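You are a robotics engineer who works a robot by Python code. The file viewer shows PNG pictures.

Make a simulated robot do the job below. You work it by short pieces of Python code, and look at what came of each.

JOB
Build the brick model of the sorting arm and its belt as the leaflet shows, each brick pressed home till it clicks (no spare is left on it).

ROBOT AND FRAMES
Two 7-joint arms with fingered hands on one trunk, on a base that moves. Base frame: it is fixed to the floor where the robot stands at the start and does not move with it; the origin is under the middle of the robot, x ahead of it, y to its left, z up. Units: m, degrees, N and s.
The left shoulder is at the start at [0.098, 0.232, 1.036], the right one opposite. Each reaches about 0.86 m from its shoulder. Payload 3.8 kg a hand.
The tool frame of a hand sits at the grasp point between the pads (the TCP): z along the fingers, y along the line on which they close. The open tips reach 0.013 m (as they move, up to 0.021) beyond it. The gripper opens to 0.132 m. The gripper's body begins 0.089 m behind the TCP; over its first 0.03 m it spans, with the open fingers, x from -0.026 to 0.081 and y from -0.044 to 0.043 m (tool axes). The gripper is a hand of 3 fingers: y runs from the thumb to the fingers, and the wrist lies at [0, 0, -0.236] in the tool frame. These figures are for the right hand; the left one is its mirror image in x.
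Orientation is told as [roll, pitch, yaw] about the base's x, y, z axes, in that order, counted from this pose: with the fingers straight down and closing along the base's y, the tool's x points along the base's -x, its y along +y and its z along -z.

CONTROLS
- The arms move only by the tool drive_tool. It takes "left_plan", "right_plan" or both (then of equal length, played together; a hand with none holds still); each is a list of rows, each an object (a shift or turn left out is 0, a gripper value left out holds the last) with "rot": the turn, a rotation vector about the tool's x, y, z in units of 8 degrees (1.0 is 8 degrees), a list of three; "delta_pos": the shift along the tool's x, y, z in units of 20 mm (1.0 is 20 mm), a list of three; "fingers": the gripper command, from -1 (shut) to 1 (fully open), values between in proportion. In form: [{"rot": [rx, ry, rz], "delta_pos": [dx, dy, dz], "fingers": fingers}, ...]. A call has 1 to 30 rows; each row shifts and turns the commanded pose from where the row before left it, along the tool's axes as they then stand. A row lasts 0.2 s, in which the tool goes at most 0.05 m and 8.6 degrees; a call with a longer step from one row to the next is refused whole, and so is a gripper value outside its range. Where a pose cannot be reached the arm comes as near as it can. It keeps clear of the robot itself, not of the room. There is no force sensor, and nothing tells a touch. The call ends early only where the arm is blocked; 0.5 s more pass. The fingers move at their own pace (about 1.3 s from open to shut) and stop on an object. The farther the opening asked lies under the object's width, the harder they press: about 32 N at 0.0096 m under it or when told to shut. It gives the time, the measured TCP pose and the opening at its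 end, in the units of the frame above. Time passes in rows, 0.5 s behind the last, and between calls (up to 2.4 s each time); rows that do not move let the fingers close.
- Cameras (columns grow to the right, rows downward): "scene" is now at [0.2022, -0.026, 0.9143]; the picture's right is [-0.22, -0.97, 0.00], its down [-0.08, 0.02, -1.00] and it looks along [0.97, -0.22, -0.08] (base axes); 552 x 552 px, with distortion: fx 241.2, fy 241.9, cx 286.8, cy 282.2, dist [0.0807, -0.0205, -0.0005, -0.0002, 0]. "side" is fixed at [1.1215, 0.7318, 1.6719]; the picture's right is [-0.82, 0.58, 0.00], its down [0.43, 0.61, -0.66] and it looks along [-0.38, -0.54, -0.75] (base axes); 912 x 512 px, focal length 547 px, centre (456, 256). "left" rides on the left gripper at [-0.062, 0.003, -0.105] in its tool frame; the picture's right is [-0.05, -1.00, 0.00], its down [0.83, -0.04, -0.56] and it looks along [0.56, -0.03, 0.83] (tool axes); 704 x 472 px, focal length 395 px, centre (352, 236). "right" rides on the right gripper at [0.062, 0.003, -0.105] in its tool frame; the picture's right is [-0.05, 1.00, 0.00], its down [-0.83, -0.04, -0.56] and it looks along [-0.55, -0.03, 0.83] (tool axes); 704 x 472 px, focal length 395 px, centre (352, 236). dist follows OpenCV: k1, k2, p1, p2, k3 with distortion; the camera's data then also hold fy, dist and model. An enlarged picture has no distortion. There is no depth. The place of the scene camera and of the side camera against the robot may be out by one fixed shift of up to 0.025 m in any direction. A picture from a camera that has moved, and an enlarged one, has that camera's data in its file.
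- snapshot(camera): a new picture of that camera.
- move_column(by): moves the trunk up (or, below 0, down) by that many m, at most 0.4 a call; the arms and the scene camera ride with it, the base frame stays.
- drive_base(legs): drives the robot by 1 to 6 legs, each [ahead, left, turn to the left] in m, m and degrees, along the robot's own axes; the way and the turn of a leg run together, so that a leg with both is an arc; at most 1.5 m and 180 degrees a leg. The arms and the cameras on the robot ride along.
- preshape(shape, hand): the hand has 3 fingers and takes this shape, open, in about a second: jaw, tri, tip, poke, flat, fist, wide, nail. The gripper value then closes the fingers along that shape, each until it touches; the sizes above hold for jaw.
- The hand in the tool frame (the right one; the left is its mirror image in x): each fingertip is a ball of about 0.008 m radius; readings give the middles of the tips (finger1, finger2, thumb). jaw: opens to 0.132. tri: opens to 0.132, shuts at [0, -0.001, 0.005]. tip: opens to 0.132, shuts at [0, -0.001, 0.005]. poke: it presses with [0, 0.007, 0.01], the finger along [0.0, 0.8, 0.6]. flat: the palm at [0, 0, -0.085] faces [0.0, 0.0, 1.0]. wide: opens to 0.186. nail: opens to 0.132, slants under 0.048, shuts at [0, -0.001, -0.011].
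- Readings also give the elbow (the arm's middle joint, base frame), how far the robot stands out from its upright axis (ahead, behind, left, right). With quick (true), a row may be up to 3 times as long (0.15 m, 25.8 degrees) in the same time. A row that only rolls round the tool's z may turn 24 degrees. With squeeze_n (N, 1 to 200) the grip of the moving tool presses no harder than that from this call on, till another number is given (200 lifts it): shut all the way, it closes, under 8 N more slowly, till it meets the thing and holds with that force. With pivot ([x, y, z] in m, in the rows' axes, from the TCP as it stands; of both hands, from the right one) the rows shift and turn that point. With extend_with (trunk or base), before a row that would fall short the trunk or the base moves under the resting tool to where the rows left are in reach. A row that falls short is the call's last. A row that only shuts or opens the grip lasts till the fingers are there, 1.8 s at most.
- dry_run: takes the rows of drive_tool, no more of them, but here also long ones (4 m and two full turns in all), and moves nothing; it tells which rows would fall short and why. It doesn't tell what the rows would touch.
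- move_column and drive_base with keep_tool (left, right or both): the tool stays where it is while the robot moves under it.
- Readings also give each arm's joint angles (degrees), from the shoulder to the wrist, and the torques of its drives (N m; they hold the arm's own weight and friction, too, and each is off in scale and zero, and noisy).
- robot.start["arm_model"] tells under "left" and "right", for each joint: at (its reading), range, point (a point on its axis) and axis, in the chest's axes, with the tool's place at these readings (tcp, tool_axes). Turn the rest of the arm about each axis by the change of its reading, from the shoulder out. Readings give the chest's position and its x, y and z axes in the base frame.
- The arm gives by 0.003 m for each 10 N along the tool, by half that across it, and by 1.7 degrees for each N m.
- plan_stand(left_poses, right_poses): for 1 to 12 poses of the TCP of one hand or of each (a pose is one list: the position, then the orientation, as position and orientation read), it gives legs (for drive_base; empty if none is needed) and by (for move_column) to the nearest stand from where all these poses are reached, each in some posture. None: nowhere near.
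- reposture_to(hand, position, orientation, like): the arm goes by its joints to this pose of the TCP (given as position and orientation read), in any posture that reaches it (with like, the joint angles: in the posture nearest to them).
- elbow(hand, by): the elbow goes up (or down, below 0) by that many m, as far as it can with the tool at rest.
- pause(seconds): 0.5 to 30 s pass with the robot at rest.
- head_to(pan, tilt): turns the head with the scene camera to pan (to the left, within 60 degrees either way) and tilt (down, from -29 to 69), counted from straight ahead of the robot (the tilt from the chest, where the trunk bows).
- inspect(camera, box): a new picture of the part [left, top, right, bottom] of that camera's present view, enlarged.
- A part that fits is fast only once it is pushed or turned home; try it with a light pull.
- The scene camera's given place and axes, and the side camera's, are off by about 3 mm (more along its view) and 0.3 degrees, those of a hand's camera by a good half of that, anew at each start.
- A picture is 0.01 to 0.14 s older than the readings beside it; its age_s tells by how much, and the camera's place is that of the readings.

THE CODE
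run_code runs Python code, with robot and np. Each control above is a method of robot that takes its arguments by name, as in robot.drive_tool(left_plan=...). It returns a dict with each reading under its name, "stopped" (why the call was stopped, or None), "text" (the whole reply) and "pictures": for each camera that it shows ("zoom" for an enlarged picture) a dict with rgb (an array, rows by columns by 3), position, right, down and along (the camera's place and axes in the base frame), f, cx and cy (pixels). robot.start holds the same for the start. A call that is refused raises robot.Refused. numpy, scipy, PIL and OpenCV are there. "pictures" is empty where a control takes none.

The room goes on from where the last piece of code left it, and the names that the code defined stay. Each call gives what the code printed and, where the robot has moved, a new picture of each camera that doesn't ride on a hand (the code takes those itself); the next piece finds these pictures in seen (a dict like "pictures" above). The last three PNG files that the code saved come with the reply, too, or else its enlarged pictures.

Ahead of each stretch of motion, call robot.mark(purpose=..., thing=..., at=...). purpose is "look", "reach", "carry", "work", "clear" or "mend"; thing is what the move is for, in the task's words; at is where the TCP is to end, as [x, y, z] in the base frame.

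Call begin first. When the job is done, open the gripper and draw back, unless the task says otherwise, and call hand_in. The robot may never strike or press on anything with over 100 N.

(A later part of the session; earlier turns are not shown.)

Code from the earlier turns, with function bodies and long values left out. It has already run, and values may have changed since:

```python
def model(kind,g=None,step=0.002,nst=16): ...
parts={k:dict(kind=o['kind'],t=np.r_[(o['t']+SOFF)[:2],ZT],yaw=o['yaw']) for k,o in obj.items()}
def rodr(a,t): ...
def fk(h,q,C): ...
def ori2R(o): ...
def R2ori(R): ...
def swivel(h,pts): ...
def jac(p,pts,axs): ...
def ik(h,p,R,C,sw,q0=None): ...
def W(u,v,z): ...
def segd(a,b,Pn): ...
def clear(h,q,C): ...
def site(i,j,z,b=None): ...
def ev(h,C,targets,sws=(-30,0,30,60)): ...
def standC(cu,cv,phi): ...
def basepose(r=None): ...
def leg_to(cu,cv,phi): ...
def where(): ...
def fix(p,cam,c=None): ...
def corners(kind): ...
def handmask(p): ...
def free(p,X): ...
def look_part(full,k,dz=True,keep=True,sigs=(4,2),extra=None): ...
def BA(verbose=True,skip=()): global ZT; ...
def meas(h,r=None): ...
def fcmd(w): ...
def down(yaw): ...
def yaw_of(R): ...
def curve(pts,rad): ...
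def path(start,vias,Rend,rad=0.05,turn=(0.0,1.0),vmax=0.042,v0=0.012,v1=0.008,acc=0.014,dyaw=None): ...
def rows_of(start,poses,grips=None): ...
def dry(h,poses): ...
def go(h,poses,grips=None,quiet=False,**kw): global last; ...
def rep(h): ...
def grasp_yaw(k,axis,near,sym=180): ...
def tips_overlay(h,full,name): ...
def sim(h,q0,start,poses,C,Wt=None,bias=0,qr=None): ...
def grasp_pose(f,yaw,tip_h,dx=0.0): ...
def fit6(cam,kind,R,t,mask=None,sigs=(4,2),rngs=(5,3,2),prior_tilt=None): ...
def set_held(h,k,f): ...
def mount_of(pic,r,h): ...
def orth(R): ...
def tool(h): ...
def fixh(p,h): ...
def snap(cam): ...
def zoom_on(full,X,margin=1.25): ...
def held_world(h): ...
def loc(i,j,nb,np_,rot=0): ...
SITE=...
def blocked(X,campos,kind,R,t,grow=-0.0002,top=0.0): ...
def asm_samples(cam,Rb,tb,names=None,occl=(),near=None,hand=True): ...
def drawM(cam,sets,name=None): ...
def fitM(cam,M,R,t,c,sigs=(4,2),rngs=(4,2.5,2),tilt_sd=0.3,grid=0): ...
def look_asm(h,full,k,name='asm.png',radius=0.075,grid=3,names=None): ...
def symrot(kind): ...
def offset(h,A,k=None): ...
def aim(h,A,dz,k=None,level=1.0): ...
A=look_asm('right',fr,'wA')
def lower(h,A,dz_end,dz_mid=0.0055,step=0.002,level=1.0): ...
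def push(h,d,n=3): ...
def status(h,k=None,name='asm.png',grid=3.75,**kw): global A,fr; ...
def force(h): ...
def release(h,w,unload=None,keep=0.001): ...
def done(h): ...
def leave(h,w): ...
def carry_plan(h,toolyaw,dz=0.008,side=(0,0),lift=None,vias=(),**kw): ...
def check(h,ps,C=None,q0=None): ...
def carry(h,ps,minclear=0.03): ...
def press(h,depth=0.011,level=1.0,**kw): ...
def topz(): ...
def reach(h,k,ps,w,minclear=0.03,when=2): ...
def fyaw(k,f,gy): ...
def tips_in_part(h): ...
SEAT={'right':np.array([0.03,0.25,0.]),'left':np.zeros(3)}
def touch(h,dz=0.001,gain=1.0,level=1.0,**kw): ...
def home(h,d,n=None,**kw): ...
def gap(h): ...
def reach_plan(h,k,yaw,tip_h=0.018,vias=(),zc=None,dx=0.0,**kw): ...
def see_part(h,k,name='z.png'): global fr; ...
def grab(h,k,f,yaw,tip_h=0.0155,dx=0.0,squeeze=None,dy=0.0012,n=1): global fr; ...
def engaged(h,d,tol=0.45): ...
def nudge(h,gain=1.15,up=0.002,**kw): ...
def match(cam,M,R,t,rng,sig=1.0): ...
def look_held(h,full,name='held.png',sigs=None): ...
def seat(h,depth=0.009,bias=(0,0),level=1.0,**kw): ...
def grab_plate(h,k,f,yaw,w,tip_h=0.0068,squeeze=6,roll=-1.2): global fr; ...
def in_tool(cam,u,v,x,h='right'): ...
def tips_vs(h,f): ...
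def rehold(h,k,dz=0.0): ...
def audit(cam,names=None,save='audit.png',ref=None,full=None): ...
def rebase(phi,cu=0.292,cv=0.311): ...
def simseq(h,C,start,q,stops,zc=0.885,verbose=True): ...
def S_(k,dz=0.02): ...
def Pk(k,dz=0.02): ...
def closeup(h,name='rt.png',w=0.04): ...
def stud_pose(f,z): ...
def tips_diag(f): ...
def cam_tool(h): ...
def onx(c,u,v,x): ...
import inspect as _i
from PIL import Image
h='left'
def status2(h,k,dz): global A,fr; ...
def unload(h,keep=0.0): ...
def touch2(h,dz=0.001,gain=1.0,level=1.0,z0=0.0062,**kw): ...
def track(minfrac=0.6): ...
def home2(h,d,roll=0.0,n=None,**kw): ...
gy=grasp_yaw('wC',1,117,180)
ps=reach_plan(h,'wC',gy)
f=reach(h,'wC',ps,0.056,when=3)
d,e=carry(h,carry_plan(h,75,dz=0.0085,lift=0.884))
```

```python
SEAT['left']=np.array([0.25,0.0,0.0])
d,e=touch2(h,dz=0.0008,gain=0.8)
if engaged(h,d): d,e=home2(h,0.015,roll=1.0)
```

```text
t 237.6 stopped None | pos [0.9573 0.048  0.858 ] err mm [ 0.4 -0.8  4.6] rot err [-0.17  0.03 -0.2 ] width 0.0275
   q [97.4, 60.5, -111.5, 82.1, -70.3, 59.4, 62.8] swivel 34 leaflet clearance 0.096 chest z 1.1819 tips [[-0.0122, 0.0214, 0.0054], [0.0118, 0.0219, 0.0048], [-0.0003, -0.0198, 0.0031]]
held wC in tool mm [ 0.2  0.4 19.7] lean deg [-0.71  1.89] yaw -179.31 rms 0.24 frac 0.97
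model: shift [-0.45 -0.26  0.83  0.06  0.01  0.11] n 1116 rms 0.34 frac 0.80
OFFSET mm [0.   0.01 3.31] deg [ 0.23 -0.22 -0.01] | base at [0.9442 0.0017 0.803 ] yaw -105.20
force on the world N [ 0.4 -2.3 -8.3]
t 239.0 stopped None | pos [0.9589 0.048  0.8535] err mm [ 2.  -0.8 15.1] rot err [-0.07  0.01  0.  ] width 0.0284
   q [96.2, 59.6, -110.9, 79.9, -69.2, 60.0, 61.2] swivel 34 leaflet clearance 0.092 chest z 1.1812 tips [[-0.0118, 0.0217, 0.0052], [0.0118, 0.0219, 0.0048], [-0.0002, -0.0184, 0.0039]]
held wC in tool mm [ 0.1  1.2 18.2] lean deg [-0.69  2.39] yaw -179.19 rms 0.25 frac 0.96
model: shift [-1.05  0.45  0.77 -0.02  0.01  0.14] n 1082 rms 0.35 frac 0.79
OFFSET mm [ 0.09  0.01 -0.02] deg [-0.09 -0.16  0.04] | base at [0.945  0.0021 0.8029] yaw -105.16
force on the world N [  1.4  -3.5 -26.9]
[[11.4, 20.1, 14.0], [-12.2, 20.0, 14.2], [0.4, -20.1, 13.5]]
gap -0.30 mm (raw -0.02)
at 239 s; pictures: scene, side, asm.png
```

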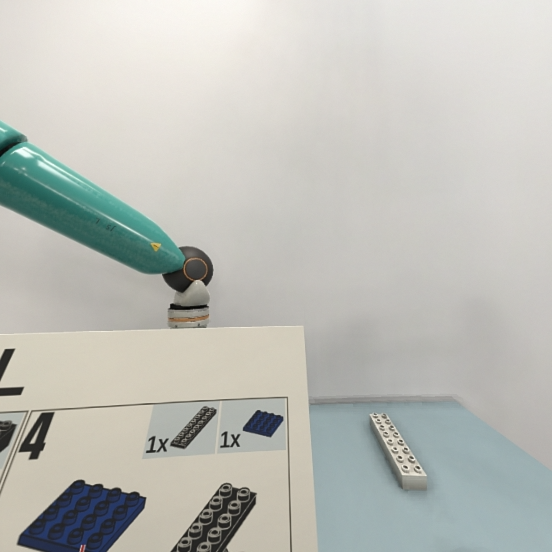

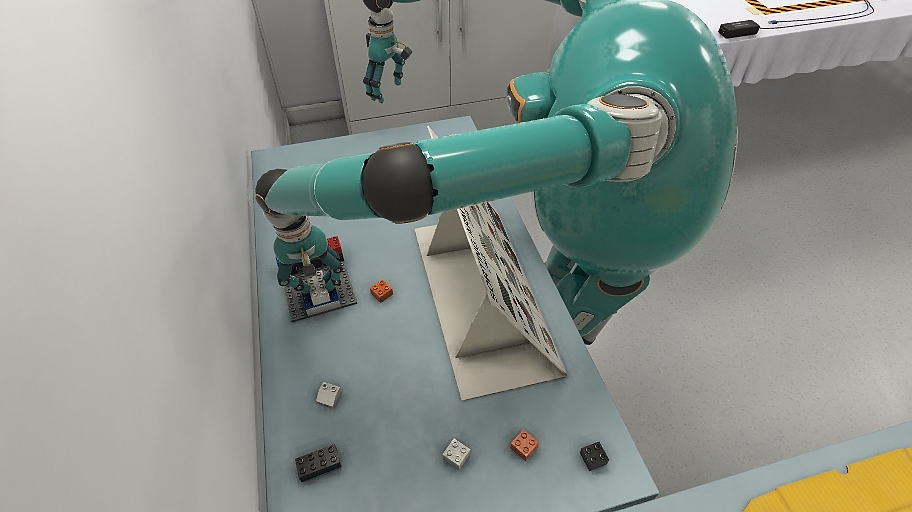

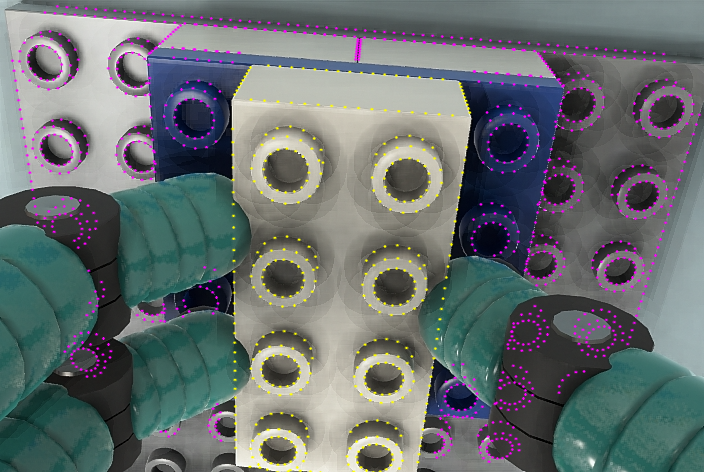

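```python
leave(h,0.056)
print(parts['s2']['kind'],symrot(parts['s2']['kind']),SITE['s2'][0].round(2))
gy=grasp_yaw('s2',1,36,180);ps=reach_plan(h,'s2',gy,tip_h=0.0125,dx=0.0025,zc=0.892)
f=reach(h,'s2',ps,0.056,when=3);track();tips_vs(h,f)
```

```text
(2, 2, 's') [0] [[-1. -0.  0.]
 [ 0. -1.  0.]
 [ 0.  0.  1.]]
11 rows; min clearance 0.091; swivel [34. 32. 32. 38. 39.] end q [  86.   83. -112.   84.  -72.   52.    2.]
every row is in reach
t 244.5 stopped None | pos [1.0387 0.2418 0.822 ] err mm [ 2.8 -0.9  2.7] rot err [ 0.44  0.07 -0.45] width 0.056
   q [85.4, 82.8, -110.8, 84.0, -72.5, 53.0, 1.4] swivel 38 leaflet clearance 0.090 chest z 1.1803 tips [[-0.0119, 0.0364, 0.0047], [0.0125, 0.0351, 0.0053], [-0.0001, -0.037, 0.0039]]
seen s2 [ 0.3 -0.2  0.8] yaw -0.07 rms 0.40 frac 0.93 in tool [-0.8  0.3 19.4]
track: base [0.9446 0.0011 0.7999] yaw -105.07 frac 0.49
Traceback (most recent call last):
  File "code134", line 4, in <module>
    f=reach(h,'s2',ps,0.056,when=3);track();tips_vs(h,f)
                                    ~~~~~^^
  File "code121", line 7, in track
    print('track: base',t.round(4),'yaw %.2f frac %.2f'%(np.degrees(np.arctan2(R[1,0],R[0,0])),fr_));assert fr_>minfrac,'model not found';return R,t
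                                                                                                            ^^^^^^^^^^^
AssertionError: model not found
at 245 s; pictures: scene, side, z.png
```

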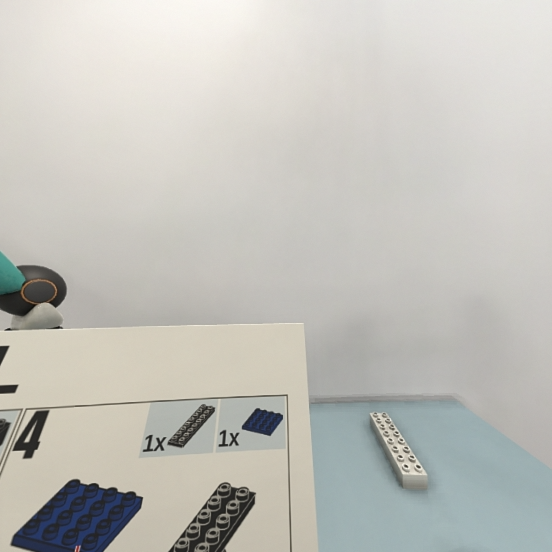

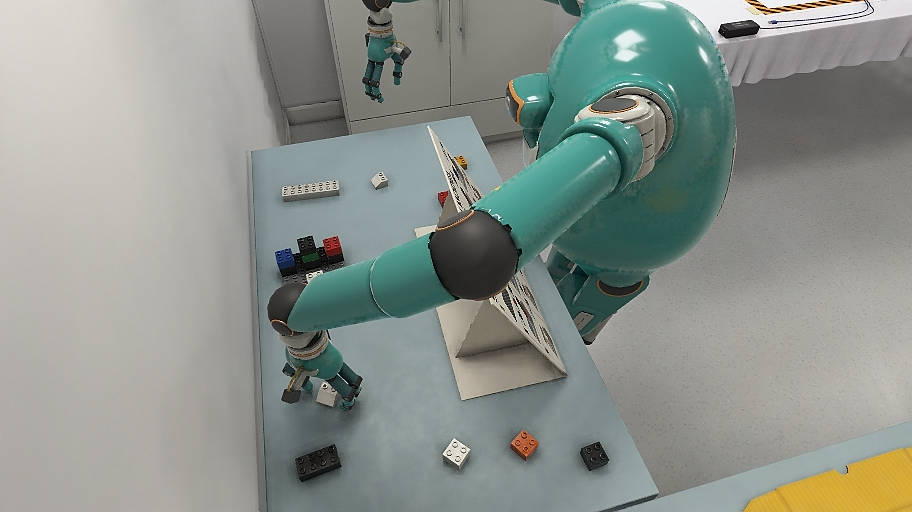

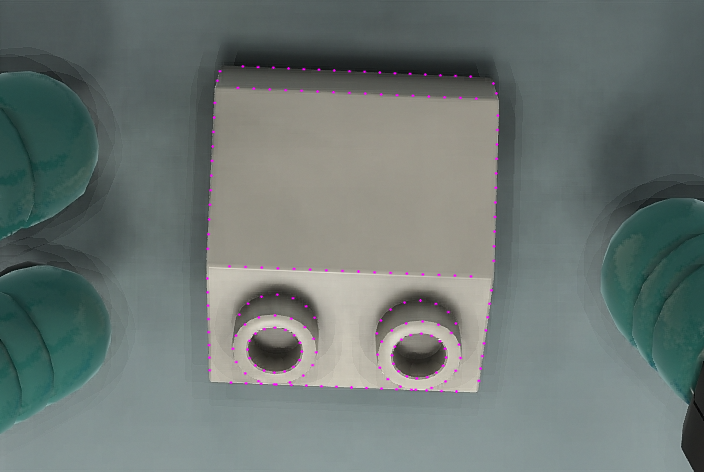

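```python
M_=model(parts['s2']['kind']);print('low end height',M_[M_[:,0]>0.0155][:,2].max(), M_[M_[:,0]<-0.0155][:,2].max())
grab(h,'s2',f,fyaw('s2',f,gy),tip_h=0.010,dx=0.002,n=2)
```

```text
low end height 0.0069 0.0192
t 247.2 stopped None | pos [1.0346 0.2427 0.8178] err mm [ 0.6 -0.6  2.8] rot err [ 0.19  0.31 -0.34] width 0.0268
   q [84.8, 83.0, -110.8, 84.5, -72.3, 52.0, 1.8] swivel 38 leaflet clearance 0.089 chest z 1.1803 tips [[-0.0121, 0.0217, 0.0054], [0.012, 0.0218, 0.0051], [-0.0009, -0.0199, 0.0026]]
held s2 in tool mm [-2.9  0.9 14. ] lean deg [0.52 1.33] yaw -178.88 rms 0.30 frac 0.91
tips [[8.9, 20.8, 9.0], [-15.2, 20.4, 9.5], [-1.4, -21.0, 11.0]]
at 247 s; pictures: scene, side, held.png
```

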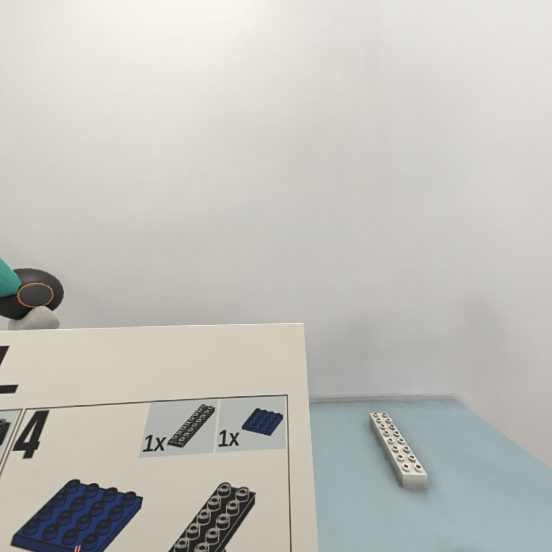

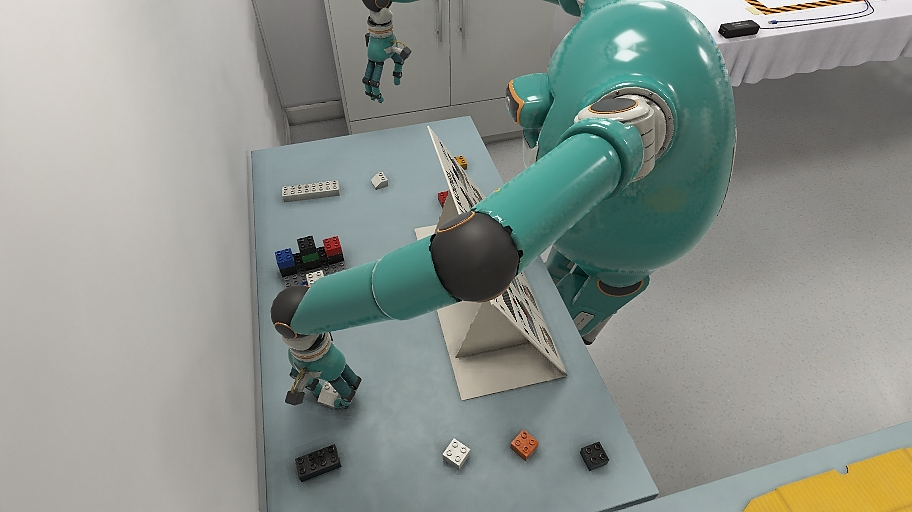

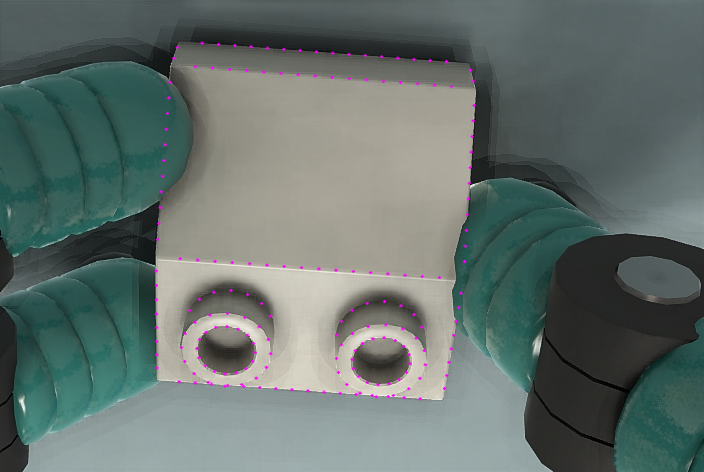

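```python
SEAT['left']=np.array([0.15,0.0,0.0])
ps=carry_plan(h,75,dz=0.0075,lift=0.895);print(yaw_of(ps[-1][1]))
d,e=carry(h,ps);print(tips_in_part(h).tolist())
```

```text
75.96665919147232
10 rows; min clearance 0.094; swivel [37. 31. 31. 32. 32.] end q [  98.   65. -109.   85.  -71.   61.   63.]
every row is in reach
t 249.6 stopped None | pos [0.9615 0.0602 0.8755] err mm [-0.7 -0.7 -0.1] rot err [ 0.01  0.38 -0.37] width 0.0269
   q [98.5, 64.8, -110.0, 85.0, -70.5, 60.8, 62.0] swivel 33 leaflet clearance 0.100 chest z 1.1803 tips [[-0.0123, 0.0206, 0.0053], [0.012, 0.0218, 0.0051], [-0.0009, -0.0199, 0.0026]]
held s2 in tool mm [-2.8  0.7 14. ] lean deg [0.02 1.8 ] yaw -179.0 rms 0.29 frac 0.88
model: shift [ 0.78 -1.31 -0.97  0.03  0.16 -0.  ] n 899 rms 0.33 frac 0.92
OFFSET mm [0.36 1.63 8.88] deg [ 0.07 -0.79 -0.24] | base at [0.9436 0.0018 0.8018] yaw -105.17
[[9.1, 19.8, 9.3], [-15.2, 20.6, 9.6], [-1.6, -20.9, 10.7]]
at 250 s; pictures: scene, side, asm.png
```

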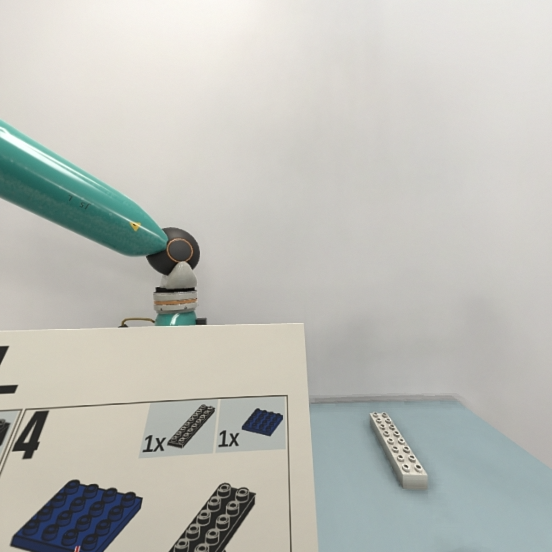

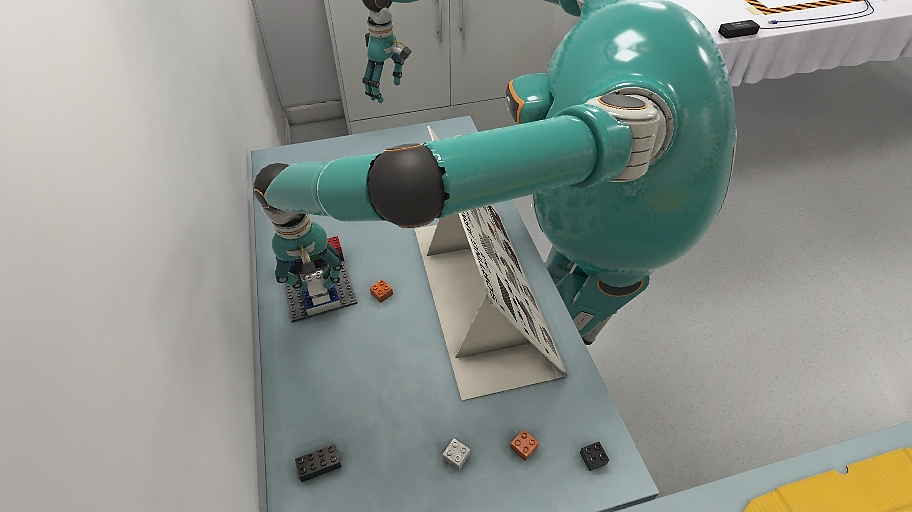

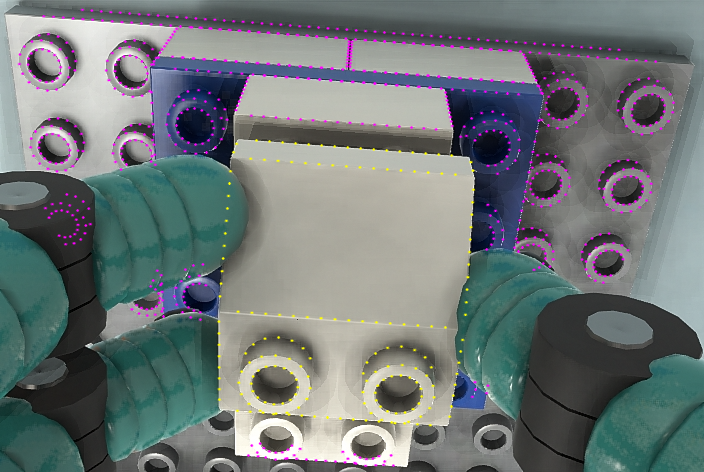

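```python
d,e=touch2(h,dz=0.0008,gain=0.8,level=0.6)
if engaged(h,d): d,e=home2(h,0.012,roll=0.5)
```

```text
t 250.4 stopped None | pos [0.9617 0.0593 0.8707] err mm [ 0.7 -2.   3.2] rot err [-0.07  0.37 -0.6 ] width 0.0268
   q [97.9, 64.1, -110.2, 84.7, -71.0, 60.4, 62.5] swivel 33 leaflet clearance 0.099 chest z 1.1804 tips [[-0.0125, 0.0218, 0.0052], [0.012, 0.0218, 0.0051], [-0.0009, -0.0199, 0.0026]]
held s2 in tool mm [-2.9  0.8 13.8] lean deg [0.39 1.77] yaw -179.18 rms 0.34 frac 0.83
model: shift [ 0.92  1.02  0.6  -0.05  0.1  -0.1 ] n 908 rms 0.34 frac 0.90
OFFSET mm [0.09 0.12 3.09] deg [0.16 0.09 0.05] | base at [9.442e-01 8.000e-04 8.023e-01] yaw -105.27
force on the world N [ 0.2 -0.5 -2.7]
t 251.5 stopped None | pos [0.9624 0.0596 0.8674] err mm [ 1.4 -1.7 11.9] rot err [-0.19  0.3  -0.2 ] width 0.0277
   q [97.0, 63.4, -109.8, 83.3, -70.5, 60.5, 61.8] swivel 33 leaflet clearance 0.097 chest z 1.1806 tips [[-0.0125, 0.0218, 0.0052], [0.012, 0.0218, 0.0051], [-0.0009, -0.0199, 0.0026]]
held s2 in tool mm [-2.6  0.9 13.1] lean deg [-0.08  2.8 ] yaw -179.05 rms 0.34 frac 0.82
model: shift [ 1.04  0.75  1.35 -0.04  0.05 -0.11] n 897 rms 0.31 frac 0.88
OFFSET mm [ 0.32  0.31 -0.46] deg [ 0.76 -0.36  0.29] | base at [9.439e-01 7.000e-04 8.031e-01] yaw -105.28
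force on the world N [  1.   -1.7 -19.2]
[[9.5, 20.7, 8.9], [-15.0, 20.3, 9.0], [-1.4, -21.3, 9.5]]
gap -0.17 mm (raw -0.46)
at 252 s; pictures: scene, side, asm.png
```

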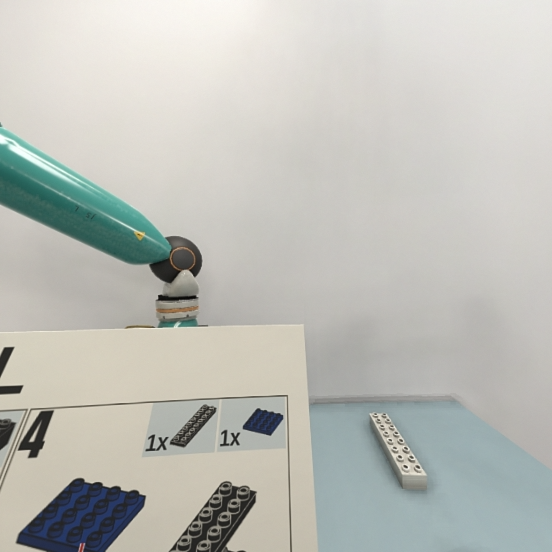

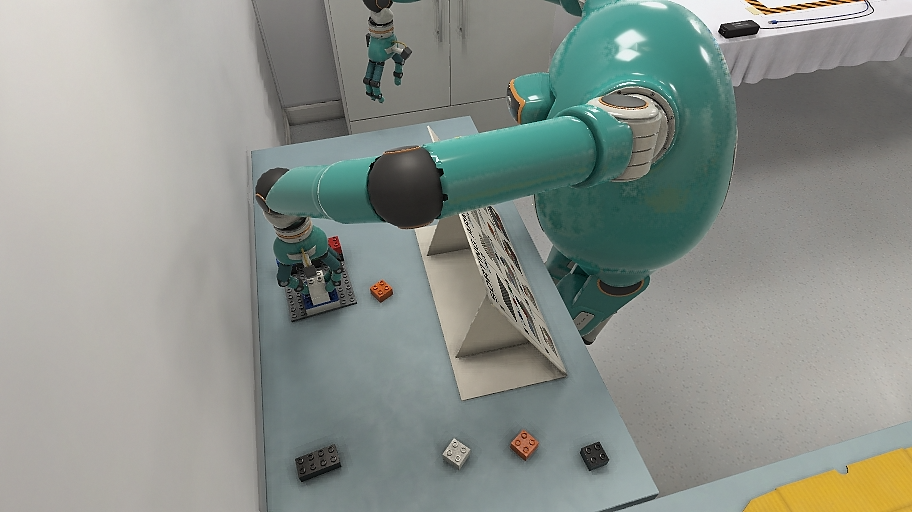

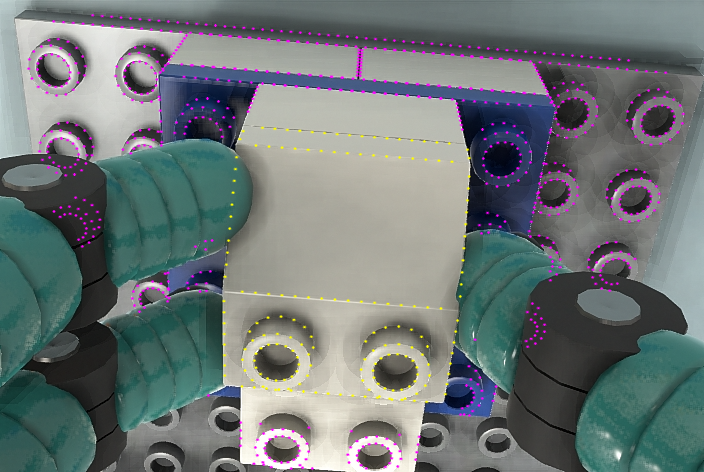

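```python
def seam(h,P,name='seam.png',m=1.05,cam=None):
    f_=snap(cam or h);z=zoom_on(f_,np.array(P)*1e-3@A['R'].T+A['t'],m);s=z['rgb'].shape
    Image.fromarray(z['rgb']).resize((int(s[1]*1.6),int(s[0]*1.6)),Image.LANCZOS).save(name)
seam(h,[[-80,-20,51],[-80,20,51],[-80,0,60],[-80,0,42]])
seam(h,[[-80,-22,51],[-80,22,51],[-60,0,70],[-80,0,32]],'seam2.png',cam='side')
```

```text
at 252 s; pictures: seam.png, seam2.png
```

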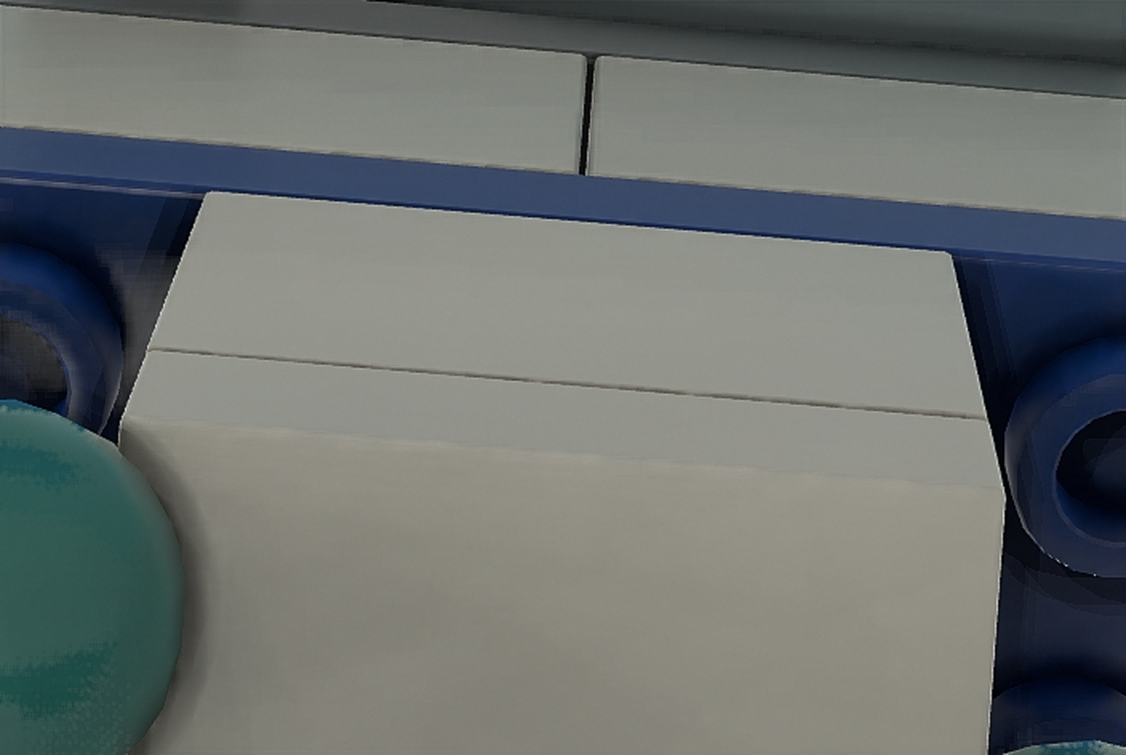

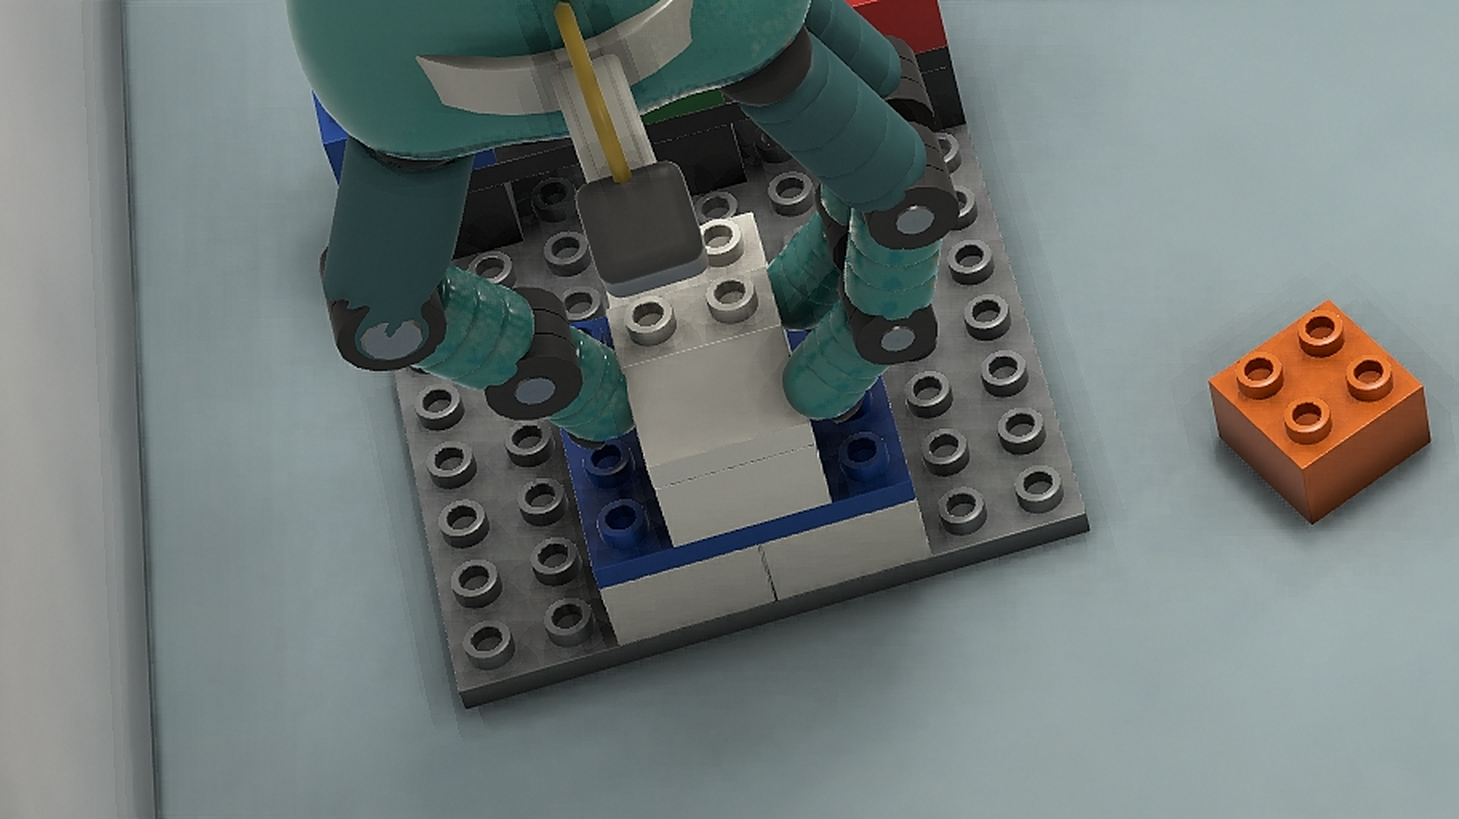

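```python
leave(h,0.056)
gy=grasp_yaw('o1',0,98,90);ps=reach_plan(h,'o1',gy,dx=0.0015,zc=0.905)
f=reach(h,'o1',ps,0.056,when=3);track(0.45);r_=audit('side',['bp','k4','wC','s2'],save=None)
```

```text
8 rows; min clearance 0.082; swivel [32. 31. 35. 36.] end q [ 100.   67. -118.  112.  -90.   50.  113.]
every row is in reach
t 255.3 stopped None | pos [0.8518 0.0991 0.8284] err mm [ 0.6 -1.6  3.6] rot err [ 0.17  0.22 -0.43] width 0.0557
   q [99.8, 66.6, -118.7, 111.6, -89.7, 49.3, 112.6] swivel 36 leaflet clearance 0.083 chest z 1.182 tips [[-0.0117, 0.0365, 0.0065], [0.0115, 0.0362, 0.0051], [0.0005, -0.0375, 0.0044]]
seen o1 [ 0.1 -0.2  0.4] yaw -0.01 rms 0.40 frac 0.95 in tool [-2.6 -0.8 25.2]
track: base [0.9447 0.002  0.8   ] yaw -105.01 frac 0.97
base [0.9447 0.0021 0.8   ] yaw -105.03 rms 0.19 frac 0.93
  bp     height -0.03 mm, lean -0.12 0.12 deg, n 457, frac 0.96
  k4     height 0.20 mm, lean -0.28 -0.49 deg, n 248, frac 0.94
  wC     height 0.06 mm, lean -0.01 0.34 deg, n 179, frac 0.92
  s2     height 0.08 mm, lean -0.07 -0.18 deg, n 178, frac 0.94
at 255 s; pictures: scene, side, z.png
```

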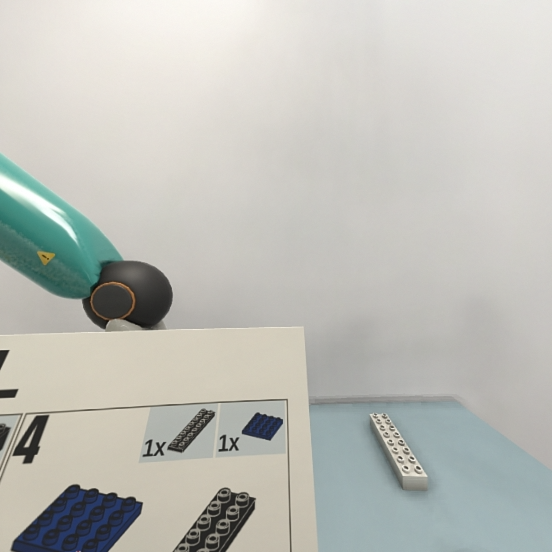

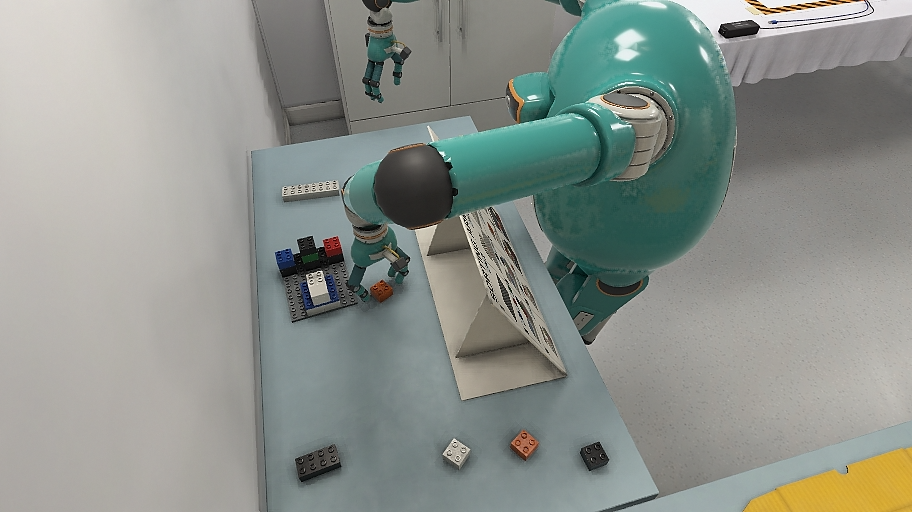

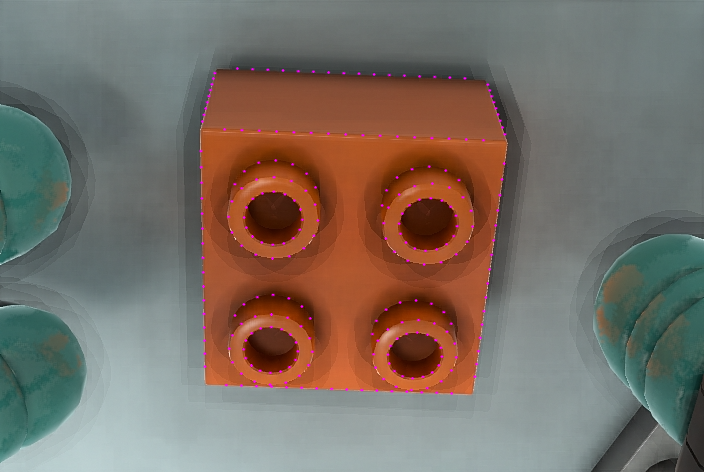

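```python
grab(h,'o1',f,fyaw('o1',f,gy),dx=0.001)
d,e=carry(h,carry_plan(h,75,dz=0.0075,side=(0.0035,0),rad=0.022,lift=0.918));print(tips_in_part(h).tolist())
```

```text
t 257.1 stopped None | pos [0.8512 0.1014 0.8229] err mm [ 0.6 -0.9  2.7] rot err [ 0.21  0.49 -0.42] width 0.0265
   q [99.2, 66.5, -118.9, 111.6, -90.5, 48.8, 113.5] swivel 37 leaflet clearance 0.082 chest z 1.1819 tips [[-0.0121, 0.0212, 0.0051], [0.0119, 0.0211, 0.0047], [-0.001, -0.0202, 0.0029]]
held o1 in tool mm [-0.2  0.1 18.9] lean deg [-1.05  1.79] yaw 90.69 rms 0.44 frac 0.90
tips [[20.8, -11.4, 14.7], [20.4, 12.6, 14.6], [-20.8, -0.7, 15.4]]
9 rows; min clearance 0.081; swivel [36. 31. 32. 33.] end q [  99.   59. -110.   80.  -69.   64.   64.]
every row is in reach
t 259.4 stopped None | pos [0.9527 0.0288 0.8826] err mm [0.7 1.3 1.9] rot err [ 0.03  0.31 -0.2 ] width 0.0265
   q [100.1, 58.7, -110.4, 80.5, -68.5, 63.3, 63.0] swivel 33 leaflet clearance 0.101 chest z 1.181 tips [[-0.0121, 0.0212, 0.0051], [0.0119, 0.0211, 0.0047], [-0.001, -0.0202, 0.0029]]
held o1 in tool mm [-0.3  0.1 18.7] lean deg [-1.15  2.04] yaw 90.7 rms 0.37 frac 0.91
model: shift [-1.74 -0.7  -0.71 -0.08 -0.02  0.19] n 1546 rms 0.34 frac 0.92
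OFFSET mm [ 4.66  1.   10.25] deg [ 0.07 -0.14 -0.41] | base at [0.9437 0.0025 0.8024] yaw -105.09
[[20.8, -11.3, 14.6], [20.4, 12.7, 14.5], [-20.8, -0.7, 15.1]]
at 259 s; pictures: scene, side, held.png, asm.png
```

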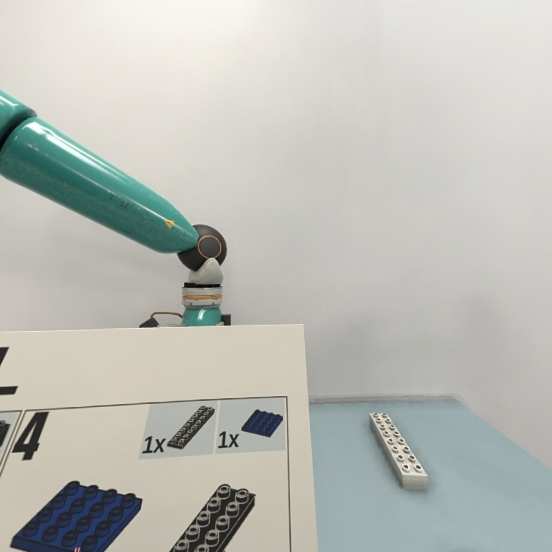

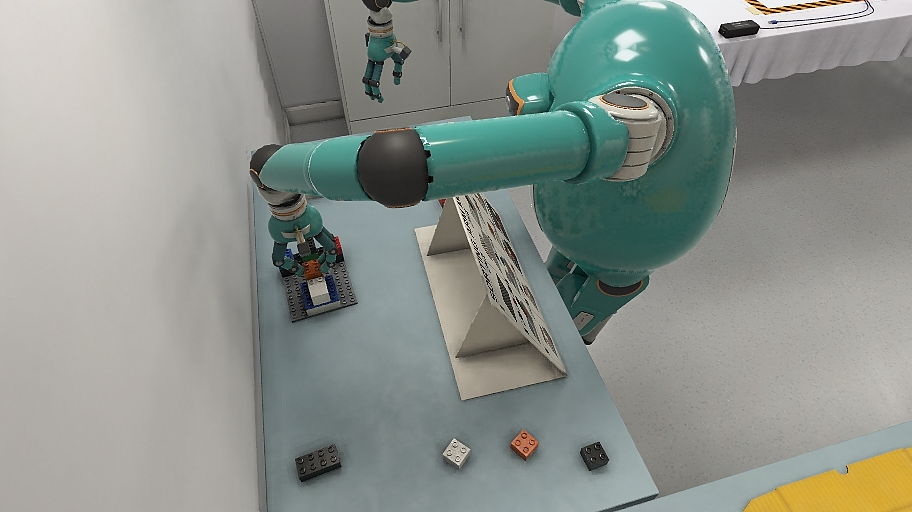

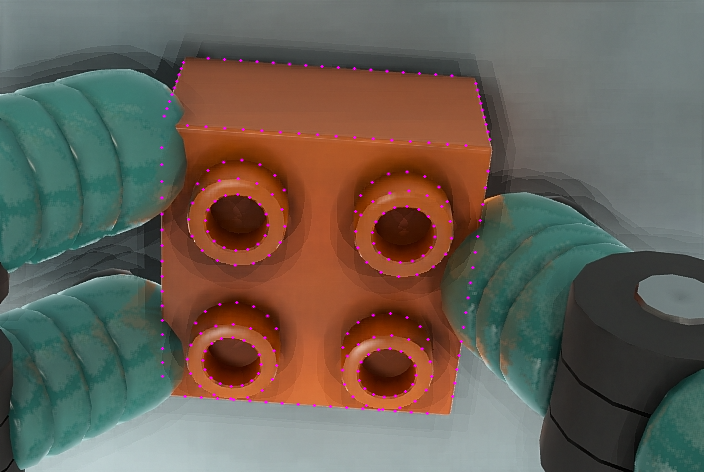

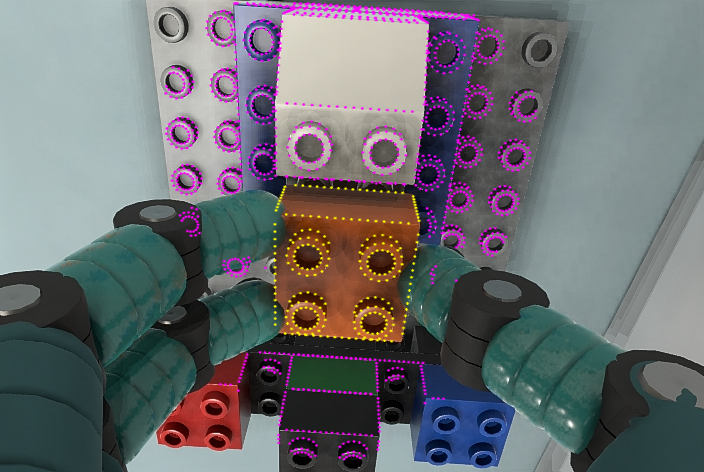

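```python
d,e=touch2(h,dz=0.0008,gain=np.array([1.25,0.8]),z0=0.0068)
if engaged(h,d): d,e=home2(h,0.013,roll=1.0)
```

```text
t 260.5 stopped None | pos [0.9527 0.0324 0.8762] err mm [ 0.  -0.7  5. ] rot err [ 0.16  0.2  -0.11] width 0.0269
   q [99.3, 58.8, -110.6, 80.4, -68.9, 62.7, 63.3] swivel 34 leaflet clearance 0.099 chest z 1.1811 tips [[-0.0121, 0.0212, 0.0051], [0.0119, 0.0211, 0.0047], [-0.001, -0.0202, 0.0029]]
held o1 in tool mm [-0.1  0.2 18.4] lean deg [-1.56  1.05] yaw 90.83 rms 0.45 frac 0.86
model: shift [ 0.08 -0.19 -0.19 -0.1  -0.01 -0.06] n 1527 rms 0.30 frac 0.90
OFFSET mm [0.16 0.75 3.8 ] deg [-0.88 -0.25  0.  ] | base at [0.9434 0.0025 0.8022] yaw -105.15
force on the world N [-1.  -1.2 -5.7]
at 261 s; pictures: scene, side, asm.png
```

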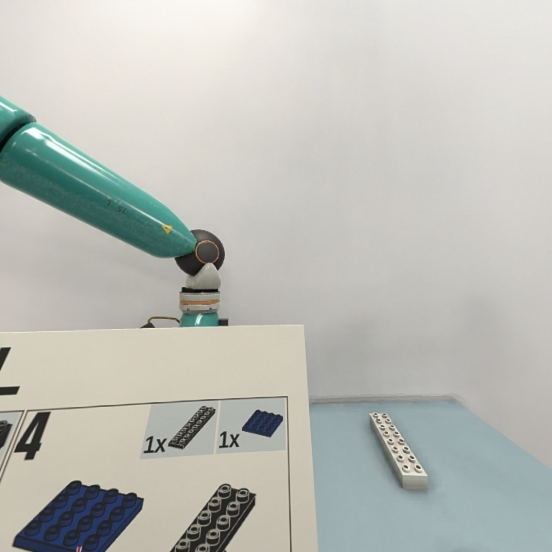

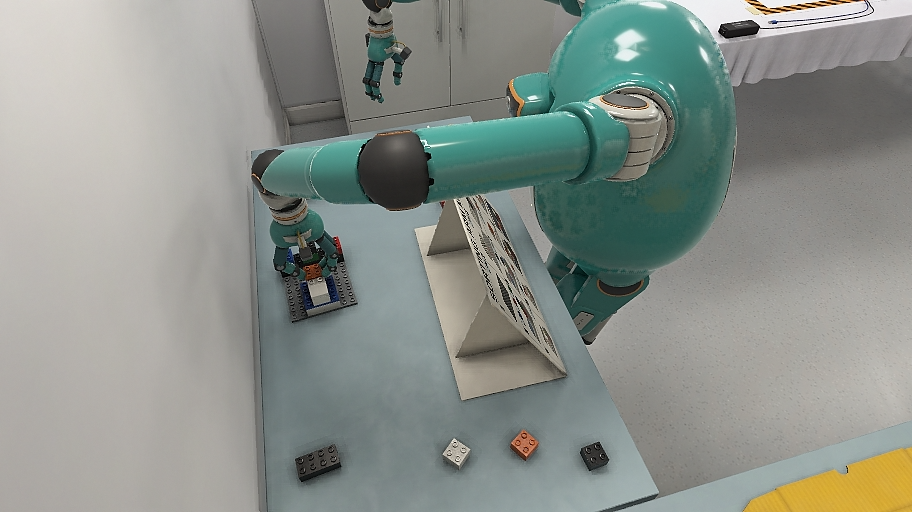

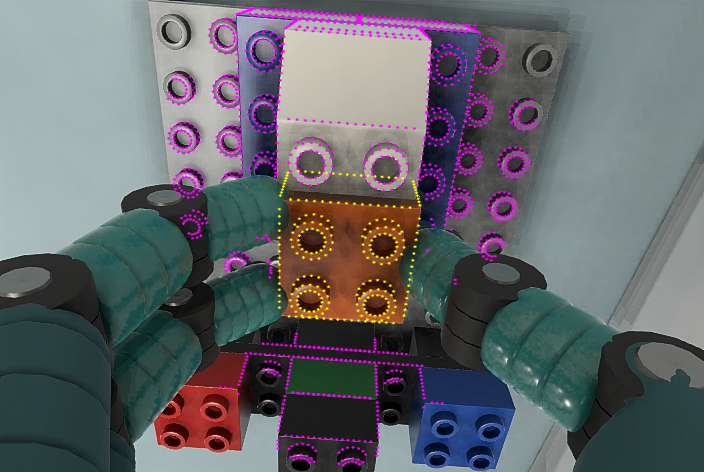

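```python
d,e=nudge(h,gain=1.15,up=0.003)
if engaged(h,d): d,e=home2(h,0.012,roll=1.0)
```

```text
t 261.3 stopped None | pos [0.9521 0.0322 0.8753] err mm [ 0.3 -1.1  4.1] rot err [ 0.02  0.03 -0.32] width 0.0269
   q [99.4, 58.9, -110.7, 81.0, -69.3, 62.4, 63.8] swivel 34 leaflet clearance 0.099 chest z 1.181 tips [[-0.0121, 0.0212, 0.0051], [0.0119, 0.0211, 0.0047], [-0.001, -0.0202, 0.0029]]
held o1 in tool mm [-0.1  0.  18.7] lean deg [-1.04  1.71] yaw 90.68 rms 0.42 frac 0.85
model: shift [ 0.02 -0.14 -0.05 -0.   -0.01 -0.12] n 1529 rms 0.30 frac 0.90
OFFSET mm [ 0.39 -0.02  2.81] deg [-0.11  0.15  0.08] | base at [0.9435 0.0026 0.8023] yaw -105.21
force on the world N [-2.1  0.7 -4.4]
t 262.4 stopped None | pos [0.9524 0.0314 0.8705] err mm [ 0.6 -1.9 11.3] rot err [-0.3   0.01 -0.12] width 0.0277
   q [98.1, 58.2, -110.0, 78.9, -68.2, 62.9, 62.2] swivel 33 leaflet clearance 0.097 chest z 1.182 tips [[-0.0121, 0.0212, 0.0051], [0.0119, 0.0219, 0.0047], [0.0005, -0.0195, 0.0033]]
held o1 in tool mm [-0.3  0.4 17.5] lean deg [-1.21  2.44] yaw 90.87 rms 0.43 frac 0.80
Traceback (most recent call last):
  File "code142", line 2, in <module>
    if engaged(h,d): d,e=home2(h,0.012,roll=1.0)
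                         ~~~~~^^^^^^^^^^^^^^^^^^
  File "code123", line 6, in home2
    go(h,ps);o=status(h,**kw);force(h);print(tips_in_part(h).tolist());gap(h);return o
               ~~~~~~^^^^^^^^
  File "code33", line 4, in status
    fr=snap(h);look_held(h,fr,None,sigs=(4,2));A=look_asm(h,fr,k or HELD[h]['k'],name,grid=grid,**kw)
               ~~~~~~~~~^^^^^^^^^^^^^^^^^^^^^^
  File "code53", line 29, in look_held
    assert f['frac']>0.8,'held fit doubtful'
           ^^^^^^^^^^^^^
AssertionError: held fit doubtful
at 262 s; pictures: scene, side, asm.png
```

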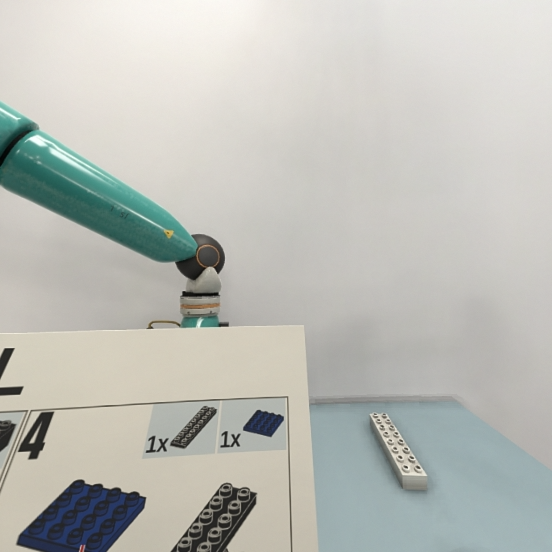

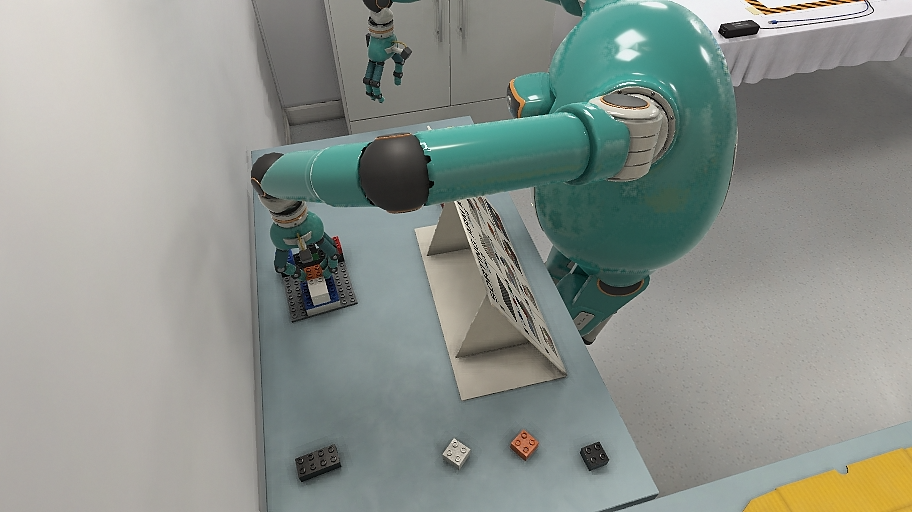

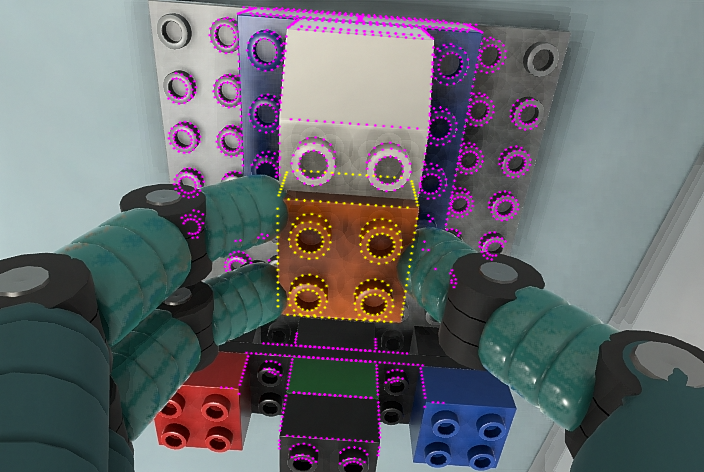

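```python
src=_i.getsource(look_held).replace("f['frac']>0.8,","f['frac']>0.72,");exec(src)
d,e=status(h);force(h);gap(h)
seam(h,[[-60,-24,70],[-60,24,70],[-20,0,75]])
```

```text
held o1 in tool mm [-0.2  0.4 17.6] lean deg [-1.33  2.48] yaw 90.85 rms 0.44 frac 0.80
model: shift [ 0.89  0.18 -0.16 -0.07 -0.05 -0.08] n 1537 rms 0.29 frac 0.87
OFFSET mm [ 0.48 -0.08 -0.54] deg [-0.19 -0.33  0.02] | base at [0.9435 0.0016 0.8023] yaw -105.17
force on the world N [ -1.4  -4.7 -22.7]
gap 0.05 mm (raw -0.54)
at 262 s; pictures: asm.png, seam.png
```

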